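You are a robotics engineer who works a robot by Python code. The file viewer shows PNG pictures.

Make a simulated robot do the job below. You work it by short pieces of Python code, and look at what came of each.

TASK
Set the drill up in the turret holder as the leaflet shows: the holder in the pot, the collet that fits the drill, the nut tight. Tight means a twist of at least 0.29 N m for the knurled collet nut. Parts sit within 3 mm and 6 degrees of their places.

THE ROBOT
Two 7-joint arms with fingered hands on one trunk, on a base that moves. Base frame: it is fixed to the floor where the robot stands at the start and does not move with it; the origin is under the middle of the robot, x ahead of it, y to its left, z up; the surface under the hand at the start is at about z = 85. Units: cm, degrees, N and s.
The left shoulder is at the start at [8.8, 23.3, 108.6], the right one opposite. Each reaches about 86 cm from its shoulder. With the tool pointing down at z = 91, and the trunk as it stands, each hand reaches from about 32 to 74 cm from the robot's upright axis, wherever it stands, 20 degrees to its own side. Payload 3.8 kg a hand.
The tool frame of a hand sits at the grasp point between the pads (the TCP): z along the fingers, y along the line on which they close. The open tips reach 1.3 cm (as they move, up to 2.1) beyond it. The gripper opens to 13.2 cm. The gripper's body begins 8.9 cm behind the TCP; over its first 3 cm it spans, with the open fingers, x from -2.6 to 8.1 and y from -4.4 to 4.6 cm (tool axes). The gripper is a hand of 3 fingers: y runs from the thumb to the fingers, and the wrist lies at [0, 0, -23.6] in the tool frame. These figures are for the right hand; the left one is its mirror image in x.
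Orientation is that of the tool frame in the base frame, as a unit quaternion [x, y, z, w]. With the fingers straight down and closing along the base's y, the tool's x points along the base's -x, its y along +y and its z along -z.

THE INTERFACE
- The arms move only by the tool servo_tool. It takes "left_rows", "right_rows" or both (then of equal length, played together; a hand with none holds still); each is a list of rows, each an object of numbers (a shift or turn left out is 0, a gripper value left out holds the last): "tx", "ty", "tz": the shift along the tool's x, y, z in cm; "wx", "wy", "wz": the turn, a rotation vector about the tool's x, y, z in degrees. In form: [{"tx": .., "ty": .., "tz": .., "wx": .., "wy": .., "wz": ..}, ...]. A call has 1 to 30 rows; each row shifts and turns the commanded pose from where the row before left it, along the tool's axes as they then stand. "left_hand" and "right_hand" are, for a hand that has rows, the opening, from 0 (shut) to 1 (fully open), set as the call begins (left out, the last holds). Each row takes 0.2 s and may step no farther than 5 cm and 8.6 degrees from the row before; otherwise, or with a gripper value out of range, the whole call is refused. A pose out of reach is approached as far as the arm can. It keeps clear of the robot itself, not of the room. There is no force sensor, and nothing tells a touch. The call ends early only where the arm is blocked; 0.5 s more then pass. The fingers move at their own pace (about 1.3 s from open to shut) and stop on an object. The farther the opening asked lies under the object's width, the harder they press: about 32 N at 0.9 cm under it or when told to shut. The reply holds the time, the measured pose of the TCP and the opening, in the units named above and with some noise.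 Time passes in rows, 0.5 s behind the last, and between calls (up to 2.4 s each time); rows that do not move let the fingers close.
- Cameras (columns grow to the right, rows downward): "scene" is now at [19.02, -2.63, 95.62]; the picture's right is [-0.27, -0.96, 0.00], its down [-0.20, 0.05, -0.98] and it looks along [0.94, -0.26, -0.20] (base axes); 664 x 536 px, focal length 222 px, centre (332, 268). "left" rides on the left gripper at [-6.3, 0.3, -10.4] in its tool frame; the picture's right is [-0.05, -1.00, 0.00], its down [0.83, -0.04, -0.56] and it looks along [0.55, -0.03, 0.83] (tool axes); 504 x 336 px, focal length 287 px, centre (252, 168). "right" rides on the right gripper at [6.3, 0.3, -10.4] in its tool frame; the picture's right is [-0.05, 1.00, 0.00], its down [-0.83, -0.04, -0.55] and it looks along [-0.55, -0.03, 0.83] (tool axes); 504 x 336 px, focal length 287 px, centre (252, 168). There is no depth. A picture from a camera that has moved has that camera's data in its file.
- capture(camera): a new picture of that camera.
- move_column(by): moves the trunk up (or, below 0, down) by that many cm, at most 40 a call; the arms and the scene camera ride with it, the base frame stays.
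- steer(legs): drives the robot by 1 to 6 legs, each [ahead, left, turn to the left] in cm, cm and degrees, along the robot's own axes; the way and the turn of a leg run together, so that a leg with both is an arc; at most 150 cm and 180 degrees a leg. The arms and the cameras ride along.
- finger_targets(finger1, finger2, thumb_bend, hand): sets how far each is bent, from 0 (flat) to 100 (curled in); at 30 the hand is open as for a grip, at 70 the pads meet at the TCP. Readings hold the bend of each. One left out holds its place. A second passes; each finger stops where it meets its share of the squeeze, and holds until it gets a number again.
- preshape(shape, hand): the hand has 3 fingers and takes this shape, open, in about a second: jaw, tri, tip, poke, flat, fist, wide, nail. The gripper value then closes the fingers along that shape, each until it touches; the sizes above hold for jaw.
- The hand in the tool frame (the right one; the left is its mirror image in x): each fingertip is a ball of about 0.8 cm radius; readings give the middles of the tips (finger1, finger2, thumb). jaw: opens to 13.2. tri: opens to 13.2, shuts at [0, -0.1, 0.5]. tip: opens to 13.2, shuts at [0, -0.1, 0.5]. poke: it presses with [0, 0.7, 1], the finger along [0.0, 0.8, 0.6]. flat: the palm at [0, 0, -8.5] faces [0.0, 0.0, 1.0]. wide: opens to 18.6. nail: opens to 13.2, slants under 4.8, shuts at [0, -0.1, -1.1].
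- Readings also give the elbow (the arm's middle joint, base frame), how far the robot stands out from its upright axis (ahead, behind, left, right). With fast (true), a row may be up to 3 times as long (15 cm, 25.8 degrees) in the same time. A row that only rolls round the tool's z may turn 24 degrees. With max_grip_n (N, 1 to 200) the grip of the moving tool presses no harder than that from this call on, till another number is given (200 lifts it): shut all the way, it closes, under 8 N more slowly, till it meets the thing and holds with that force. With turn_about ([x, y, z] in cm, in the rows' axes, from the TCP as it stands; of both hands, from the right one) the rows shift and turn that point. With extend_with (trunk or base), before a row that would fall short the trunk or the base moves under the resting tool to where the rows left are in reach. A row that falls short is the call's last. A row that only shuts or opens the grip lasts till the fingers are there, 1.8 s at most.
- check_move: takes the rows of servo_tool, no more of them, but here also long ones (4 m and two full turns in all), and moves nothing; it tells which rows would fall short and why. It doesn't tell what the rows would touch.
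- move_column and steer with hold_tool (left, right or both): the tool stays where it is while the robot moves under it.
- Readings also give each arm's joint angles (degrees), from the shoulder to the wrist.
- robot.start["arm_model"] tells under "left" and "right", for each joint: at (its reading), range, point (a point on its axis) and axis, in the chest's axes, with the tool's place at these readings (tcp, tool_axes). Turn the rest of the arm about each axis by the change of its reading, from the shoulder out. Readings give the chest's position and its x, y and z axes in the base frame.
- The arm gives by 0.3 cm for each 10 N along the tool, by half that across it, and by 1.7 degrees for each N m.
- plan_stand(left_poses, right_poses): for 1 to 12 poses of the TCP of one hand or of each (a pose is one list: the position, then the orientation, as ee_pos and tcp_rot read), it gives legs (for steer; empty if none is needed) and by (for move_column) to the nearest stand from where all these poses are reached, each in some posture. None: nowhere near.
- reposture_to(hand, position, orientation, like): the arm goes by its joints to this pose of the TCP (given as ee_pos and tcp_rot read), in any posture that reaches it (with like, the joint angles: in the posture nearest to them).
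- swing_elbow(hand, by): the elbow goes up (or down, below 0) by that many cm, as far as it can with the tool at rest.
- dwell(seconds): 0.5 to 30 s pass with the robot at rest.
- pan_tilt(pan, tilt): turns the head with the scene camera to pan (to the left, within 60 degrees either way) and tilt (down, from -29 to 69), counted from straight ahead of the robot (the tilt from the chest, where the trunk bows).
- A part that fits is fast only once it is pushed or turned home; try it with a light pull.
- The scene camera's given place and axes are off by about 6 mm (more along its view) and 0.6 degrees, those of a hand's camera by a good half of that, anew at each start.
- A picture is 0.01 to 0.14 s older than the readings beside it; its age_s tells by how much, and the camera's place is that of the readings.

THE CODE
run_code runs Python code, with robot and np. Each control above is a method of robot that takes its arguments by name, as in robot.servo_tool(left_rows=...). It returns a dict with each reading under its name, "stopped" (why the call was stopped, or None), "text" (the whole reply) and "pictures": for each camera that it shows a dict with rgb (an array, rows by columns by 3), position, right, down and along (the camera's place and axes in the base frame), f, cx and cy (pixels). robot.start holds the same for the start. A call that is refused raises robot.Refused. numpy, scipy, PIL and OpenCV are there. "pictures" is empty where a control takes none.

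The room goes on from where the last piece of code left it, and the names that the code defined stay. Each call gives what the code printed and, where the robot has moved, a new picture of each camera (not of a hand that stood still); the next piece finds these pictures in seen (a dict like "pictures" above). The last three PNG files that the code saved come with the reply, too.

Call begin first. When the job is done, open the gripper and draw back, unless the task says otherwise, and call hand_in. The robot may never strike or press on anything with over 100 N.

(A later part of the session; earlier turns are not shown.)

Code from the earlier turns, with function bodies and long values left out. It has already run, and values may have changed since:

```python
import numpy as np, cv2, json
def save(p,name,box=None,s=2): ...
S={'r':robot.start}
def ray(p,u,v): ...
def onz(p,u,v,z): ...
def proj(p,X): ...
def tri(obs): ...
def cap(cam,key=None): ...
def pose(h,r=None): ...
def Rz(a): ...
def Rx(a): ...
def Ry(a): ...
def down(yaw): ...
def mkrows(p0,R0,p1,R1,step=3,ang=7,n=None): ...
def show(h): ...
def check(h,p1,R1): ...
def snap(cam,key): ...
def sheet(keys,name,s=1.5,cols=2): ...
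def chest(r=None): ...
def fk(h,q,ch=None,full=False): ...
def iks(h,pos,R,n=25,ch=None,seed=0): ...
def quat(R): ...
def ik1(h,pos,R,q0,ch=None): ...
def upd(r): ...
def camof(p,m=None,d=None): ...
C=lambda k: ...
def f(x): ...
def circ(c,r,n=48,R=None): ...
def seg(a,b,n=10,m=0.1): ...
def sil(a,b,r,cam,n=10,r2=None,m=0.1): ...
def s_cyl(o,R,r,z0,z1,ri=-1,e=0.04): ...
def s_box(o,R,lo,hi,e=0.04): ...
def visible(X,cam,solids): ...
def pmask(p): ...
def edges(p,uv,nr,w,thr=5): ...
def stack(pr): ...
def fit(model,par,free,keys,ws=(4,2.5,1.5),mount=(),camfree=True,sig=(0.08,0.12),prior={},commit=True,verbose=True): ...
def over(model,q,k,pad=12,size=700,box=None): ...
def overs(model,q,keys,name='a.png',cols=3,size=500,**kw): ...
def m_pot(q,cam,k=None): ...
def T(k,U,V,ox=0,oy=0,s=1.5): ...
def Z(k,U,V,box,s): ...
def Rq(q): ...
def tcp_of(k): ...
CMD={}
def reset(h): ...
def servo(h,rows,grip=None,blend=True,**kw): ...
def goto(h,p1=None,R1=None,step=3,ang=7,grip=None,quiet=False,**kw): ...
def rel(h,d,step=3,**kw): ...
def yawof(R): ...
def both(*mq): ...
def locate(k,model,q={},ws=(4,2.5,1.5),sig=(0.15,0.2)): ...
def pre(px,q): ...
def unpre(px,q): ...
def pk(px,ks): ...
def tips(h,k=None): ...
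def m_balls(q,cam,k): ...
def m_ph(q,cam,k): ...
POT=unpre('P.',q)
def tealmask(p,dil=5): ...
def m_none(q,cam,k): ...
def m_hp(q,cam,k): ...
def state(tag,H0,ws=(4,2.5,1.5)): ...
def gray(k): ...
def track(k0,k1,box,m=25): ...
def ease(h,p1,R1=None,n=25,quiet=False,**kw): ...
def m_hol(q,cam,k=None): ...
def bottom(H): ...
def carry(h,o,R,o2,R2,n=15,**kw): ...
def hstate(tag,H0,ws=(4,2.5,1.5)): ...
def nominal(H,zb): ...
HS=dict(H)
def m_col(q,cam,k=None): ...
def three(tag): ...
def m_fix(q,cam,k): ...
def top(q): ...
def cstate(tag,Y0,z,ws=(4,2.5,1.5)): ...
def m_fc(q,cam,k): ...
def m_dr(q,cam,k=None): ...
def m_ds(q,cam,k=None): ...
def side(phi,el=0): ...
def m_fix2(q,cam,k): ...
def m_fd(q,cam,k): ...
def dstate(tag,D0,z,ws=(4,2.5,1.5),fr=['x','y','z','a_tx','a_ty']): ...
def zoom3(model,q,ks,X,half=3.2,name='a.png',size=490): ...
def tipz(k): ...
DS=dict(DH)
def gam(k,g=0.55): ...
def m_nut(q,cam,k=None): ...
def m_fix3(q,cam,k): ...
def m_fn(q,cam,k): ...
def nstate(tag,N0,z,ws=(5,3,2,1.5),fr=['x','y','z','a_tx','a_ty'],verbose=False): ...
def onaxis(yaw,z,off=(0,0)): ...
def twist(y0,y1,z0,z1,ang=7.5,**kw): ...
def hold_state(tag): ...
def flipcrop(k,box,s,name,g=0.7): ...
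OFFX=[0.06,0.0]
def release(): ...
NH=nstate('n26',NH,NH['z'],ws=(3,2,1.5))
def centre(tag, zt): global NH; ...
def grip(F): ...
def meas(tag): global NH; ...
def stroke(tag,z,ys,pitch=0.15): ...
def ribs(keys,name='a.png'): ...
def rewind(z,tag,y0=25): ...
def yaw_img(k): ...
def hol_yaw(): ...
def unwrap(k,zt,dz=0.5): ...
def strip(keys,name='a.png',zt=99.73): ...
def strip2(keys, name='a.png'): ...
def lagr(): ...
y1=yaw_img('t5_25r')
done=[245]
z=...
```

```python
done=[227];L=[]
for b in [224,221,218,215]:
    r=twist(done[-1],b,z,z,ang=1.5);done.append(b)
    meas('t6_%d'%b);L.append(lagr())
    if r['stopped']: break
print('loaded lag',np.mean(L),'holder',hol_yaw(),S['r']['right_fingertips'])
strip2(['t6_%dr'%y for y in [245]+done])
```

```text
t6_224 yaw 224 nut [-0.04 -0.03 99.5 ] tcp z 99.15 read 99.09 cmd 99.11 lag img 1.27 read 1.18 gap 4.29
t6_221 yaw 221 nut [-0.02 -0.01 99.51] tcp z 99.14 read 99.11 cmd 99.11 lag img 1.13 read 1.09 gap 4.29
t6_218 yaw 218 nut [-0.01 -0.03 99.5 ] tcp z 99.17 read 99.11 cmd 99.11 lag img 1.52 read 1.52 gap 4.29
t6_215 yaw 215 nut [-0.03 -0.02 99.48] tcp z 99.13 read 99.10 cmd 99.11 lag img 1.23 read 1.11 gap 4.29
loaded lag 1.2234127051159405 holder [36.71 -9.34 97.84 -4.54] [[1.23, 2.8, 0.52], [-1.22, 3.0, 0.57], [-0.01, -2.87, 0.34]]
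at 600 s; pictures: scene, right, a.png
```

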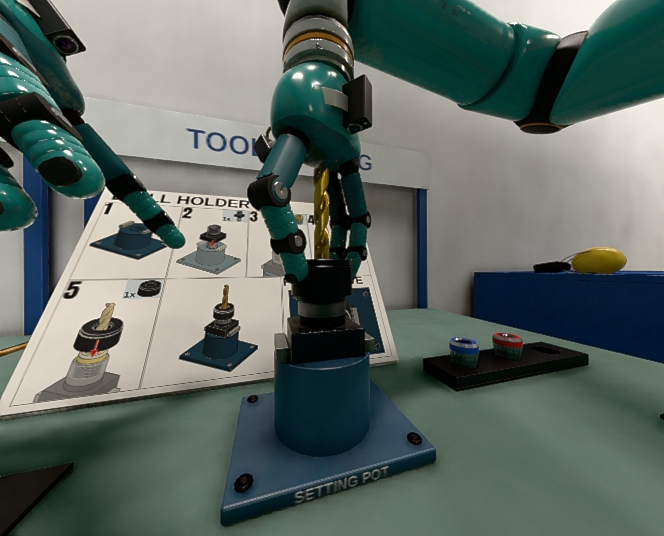

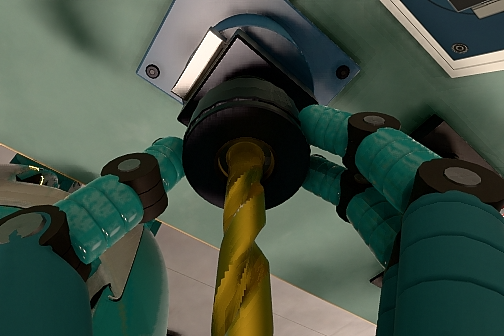

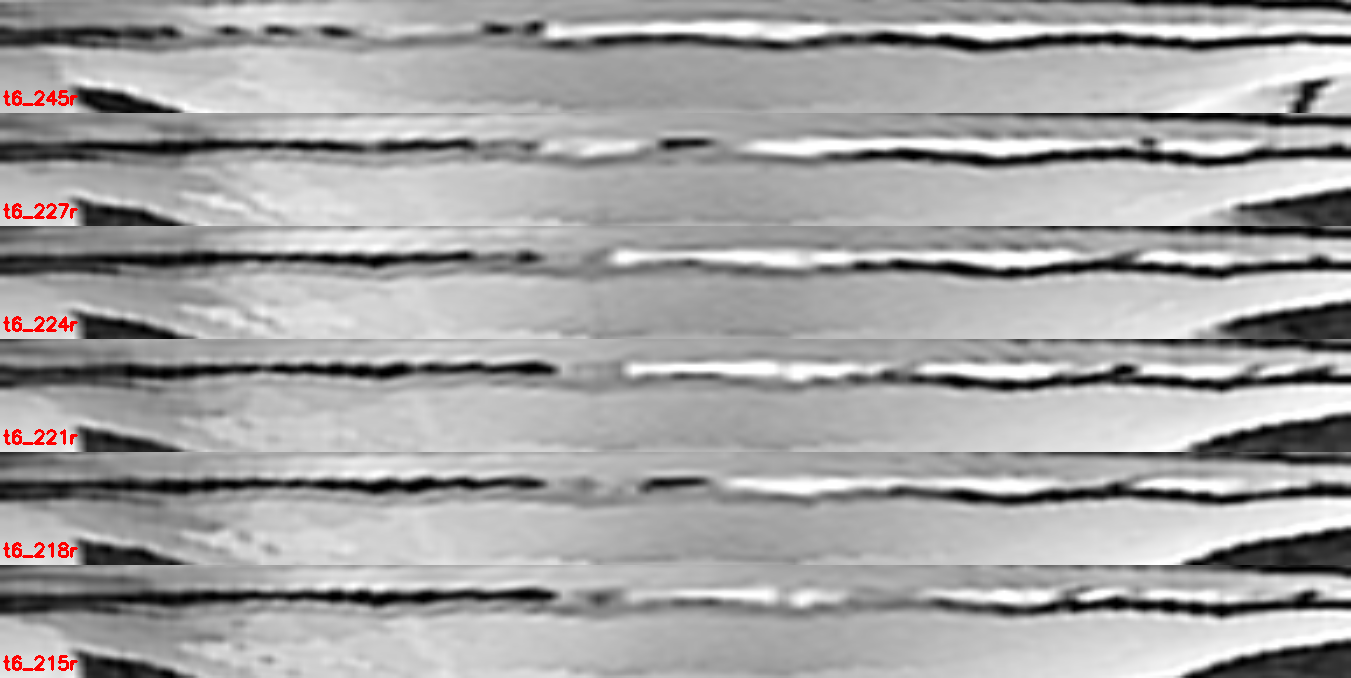

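```python
y1=yaw_img('t6_215r');release();meas('t6_free');print('spring-back',y1-yaw_img('t6_freer'))
twist(215,230,z,z+0.1,ang=5);done=[230];L0=[]
for b in [227,224,221,218,215]:
    twist(done[-1],b,z+0.1,z+0.1,ang=1.5);done.append(b);L0.append(lagr())
print(np.round(L0,2),'free lag',np.mean(L0),'twist N m',(np.mean(L)-np.mean(L0))/1.7)
meas('t6_free2');strip(['t6_215r','t6_freer','t6_free2r'],zt=99.5)
```

```text
t6_free yaw 215 nut [-0.01 -0.03 99.48] tcp z 99.16 read 99.10 cmd 99.11 lag img 0.12 read 0.02 gap 7.01
spring-back 1.1009614068542533
[0.28 0.05 0.33 0.07 0.28] free lag 0.20039880171960361 twist N m 0.6017728843507864
t6_free2 yaw 215 nut [ 0.04 -0.03 99.5 ] tcp z 99.28 read 99.29 cmd 99.21 lag img 0.26 read 0.28 gap 7.02
at 608 s; pictures: scene, right, a.png
```

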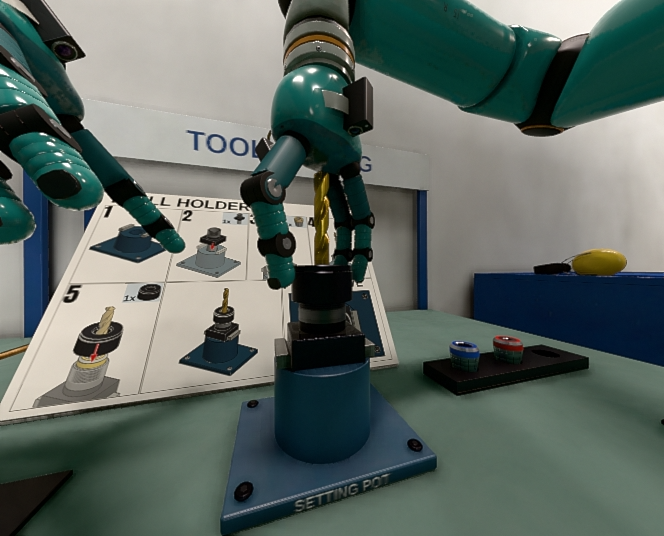

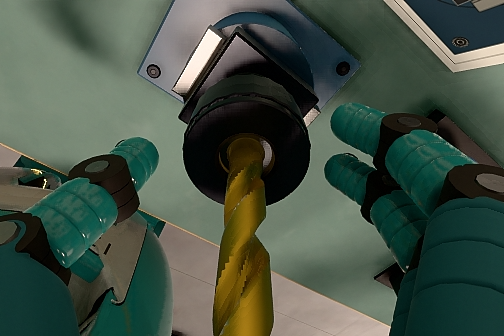

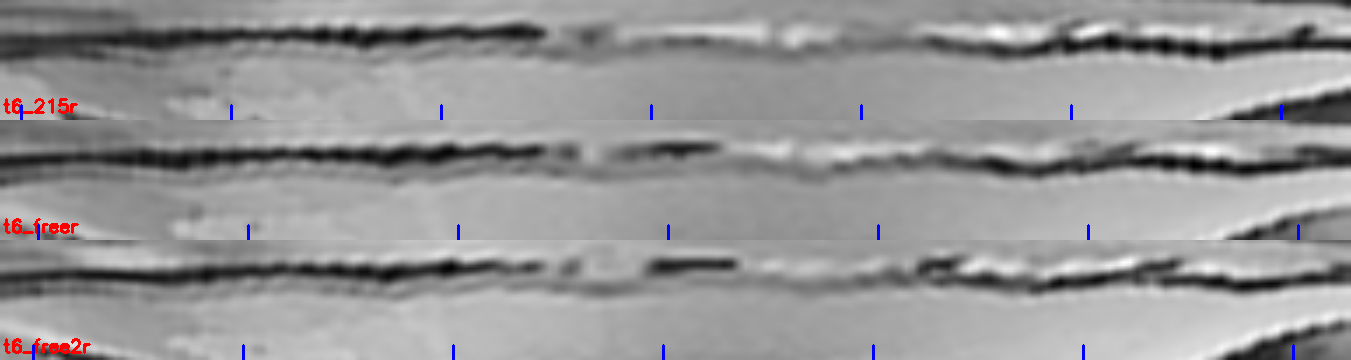

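```python
servo('right',[{}],grip=0.75)
rel('right',[0,0,12],step=1.2)
goto('right',[39,-24,111],down(180),step=2)
goto('right',[38,-25,104],Rx(30)@down(100),step=1.5,grip=1.0)
robot.dwell(seconds=2)
ks=three('fin')
def m_all(q,cam,k):
    pr=[];so=[]
    for m,qq in [(m_pot,POT),(m_hol,unpre('H.',q)),(m_nut,unpre('N.',q)),(m_dr,unpre('D.',q))]:
        a,b=m(qq,cam,k);pr+=a;so+=b
    return pr,so
h=dict(HS);h['noring']=1;n=dict(NH);n.update(a_tx=0,a_ty=0)
q={**pre('H.',h),**pre('N.',n),**pre('D.',DS)}
q=fit(m_all,q,pk('H.',['x','y','z','a_yaw'])+pk('N.',['x','y','z','a_tx','a_ty'])+pk('D.',['x','y','a_tx','a_ty']),ks,ws=(4,2.5,1.5),sig=(0.12,0.2))
print('pot',POT['x'],POT['y'],POT['z'],POT['a_yaw'],'drill point',tipz('fins'))
save(gam('fins',0.75),'a.png',(170,150,450,530),3)
flipcrop('finr',(130,0,380,336),3,'b.png')
```

```text
right t 611.1 pos [ 36.61  -9.23 111.19] yaw -144.8 tilt 0.2 z [0.001, -0.004, -1.0] gap 9.84 q [139.8, 61.7, -63.6, 110.0, -53.5, 106.2, -37.2] elb [33.18, -37.4, 124.89]
right t 613.2 pos [ 38.83 -24.15 111.13] yaw 179.9 tilt 0.2 z [-0.002, 0.002, -1.0] gap 9.84 q [139.4, 86.4, -70.7, 111.9, -54.6, 110.1, -25.8] elb [24.8, -47.78, 122.86]
right t 616.1 pos [ 37.93 -25.1  103.94] yaw 98.4 tilt 30.0 z [0.0, 0.5, -0.866] gap 13.18 q [125.1, 109.9, -77.6, 120.8, -43.4, 79.6, 30.6] elb [14.16, -54.18, 118.31]
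H.x=36.681(0.014) H.y=-9.370(0.017) H.z=97.822(0.016) a_H.a_yaw=-5.014(0.256) N.x=36.659(0.021) N.y=-9.433(0.022) N.z=99.488(0.015) a_N.a_tx=0.352(0.286) a_N.a_ty=-0.320(0.320) D.x=36.659(0.030) D.y=-9.379(0.043) a_D.a_tx=0.079(0.303) a_D.a_ty=0.180(0.204)
med res [(428, 0.27), (404, 0.29), (391, 0.28)]
pot 36.723031477949235 -9.411658565814857 92.03045810145194 -3.6903135699845295 drill point 107.58
at 618 s; pictures: scene, right, a.png, b.png
```

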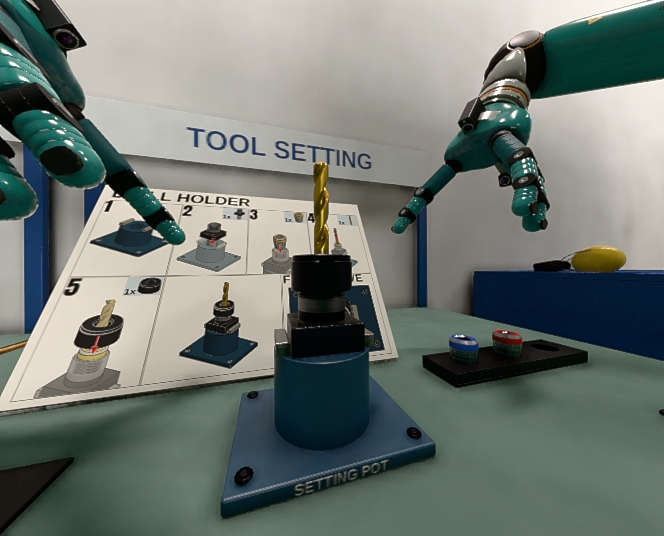

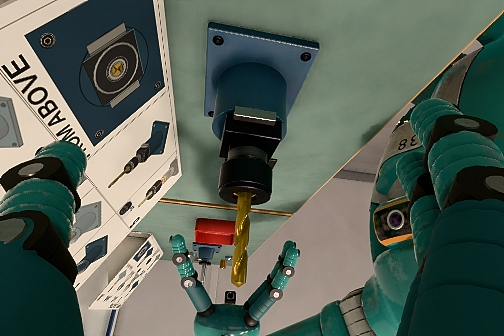

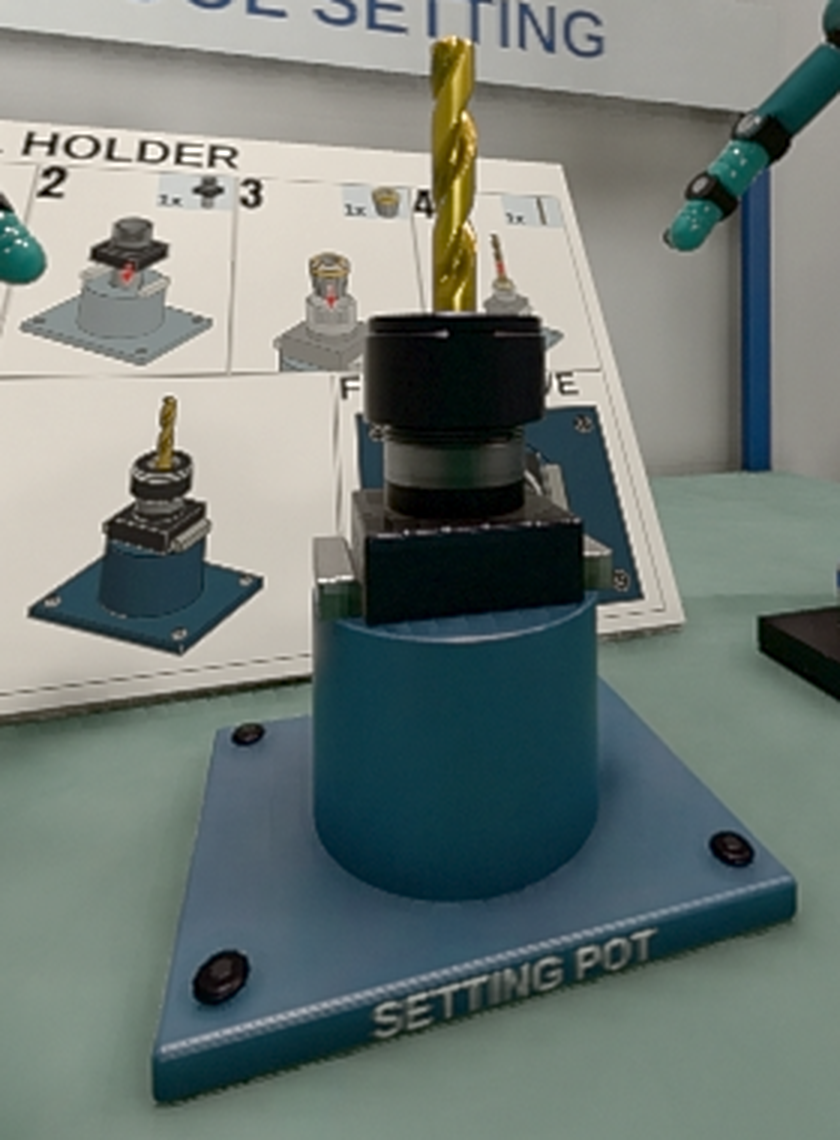

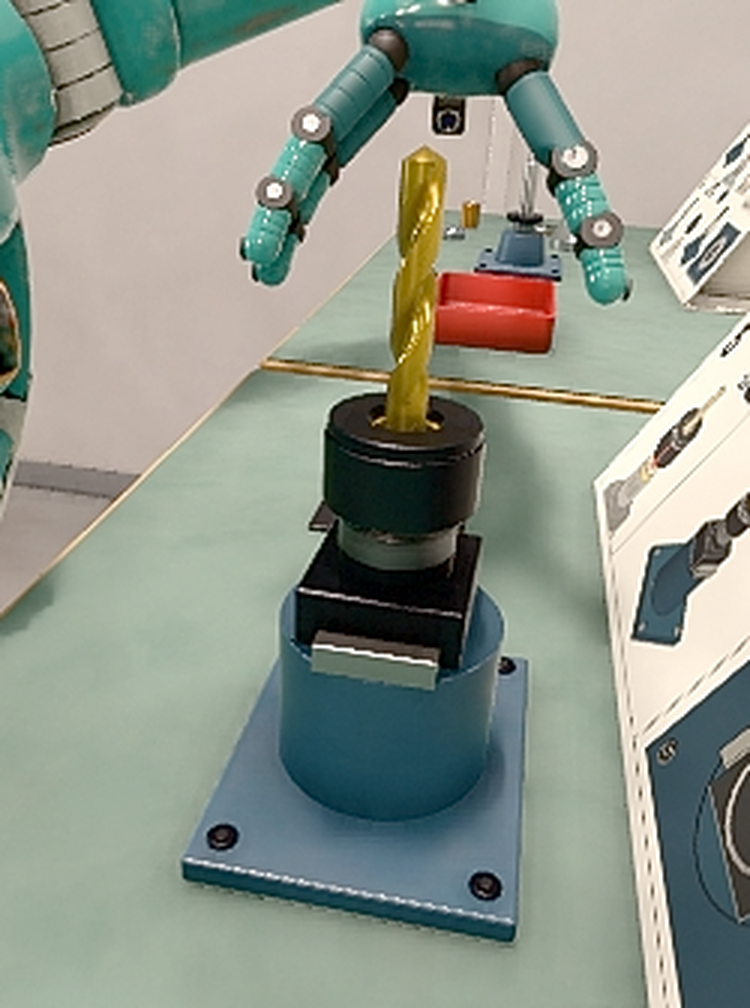

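```python
reset('left');reset('right')
goto('left',[36.7,14,108],Rx(-15)@down(90),step=2)
goto('right',[38,-33,108],Rx(15)@down(100),step=2)
upd(robot.pan_tilt(pan=-10,tilt=5))
```

```text
left t 620.0 pos [ 36.67  14.09 108.2 ] yaw 90.1 tilt 15.4 z [-0.004, -0.265, -0.964] gap 13.22 q [138.7, 84.0, -72.7, 121.1, -49.5, 87.5, 73.0] elb [25.78, 46.89, 123.27]
right t 621.4 pos [ 38.41 -33.06 107.97] yaw 100.1 tilt 15.2 z [-0.001, 0.262, -0.965] gap 13.18 q [128.2, 108.0, -71.1, 110.8, -51.2, 101.5, 29.9] elb [14.99, -53.58, 118.78]
at 623 s; pictures: scene, right, left
```

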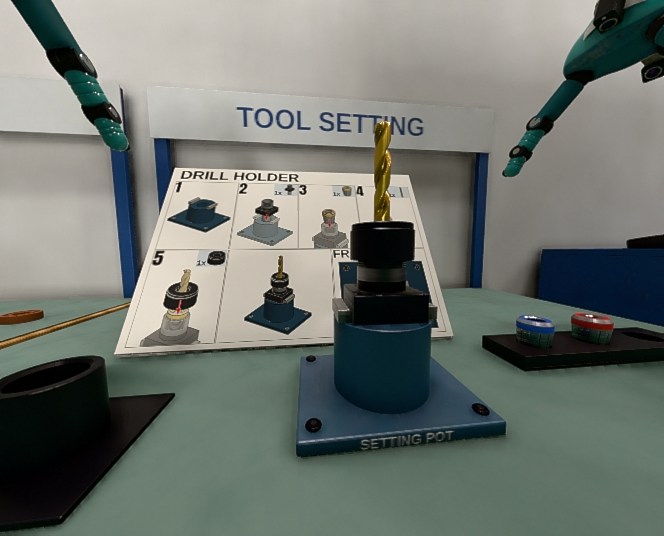

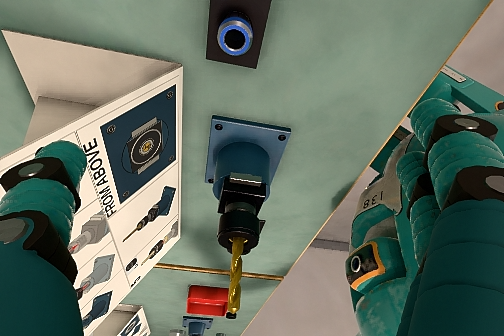

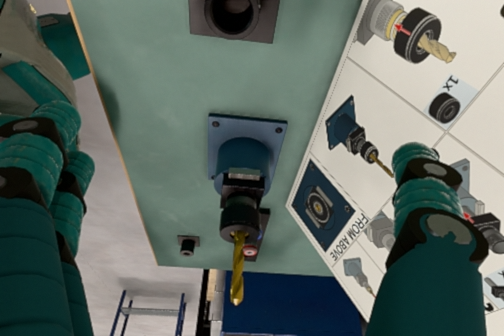

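Request:
hand_in()

```text
Handed in.
```

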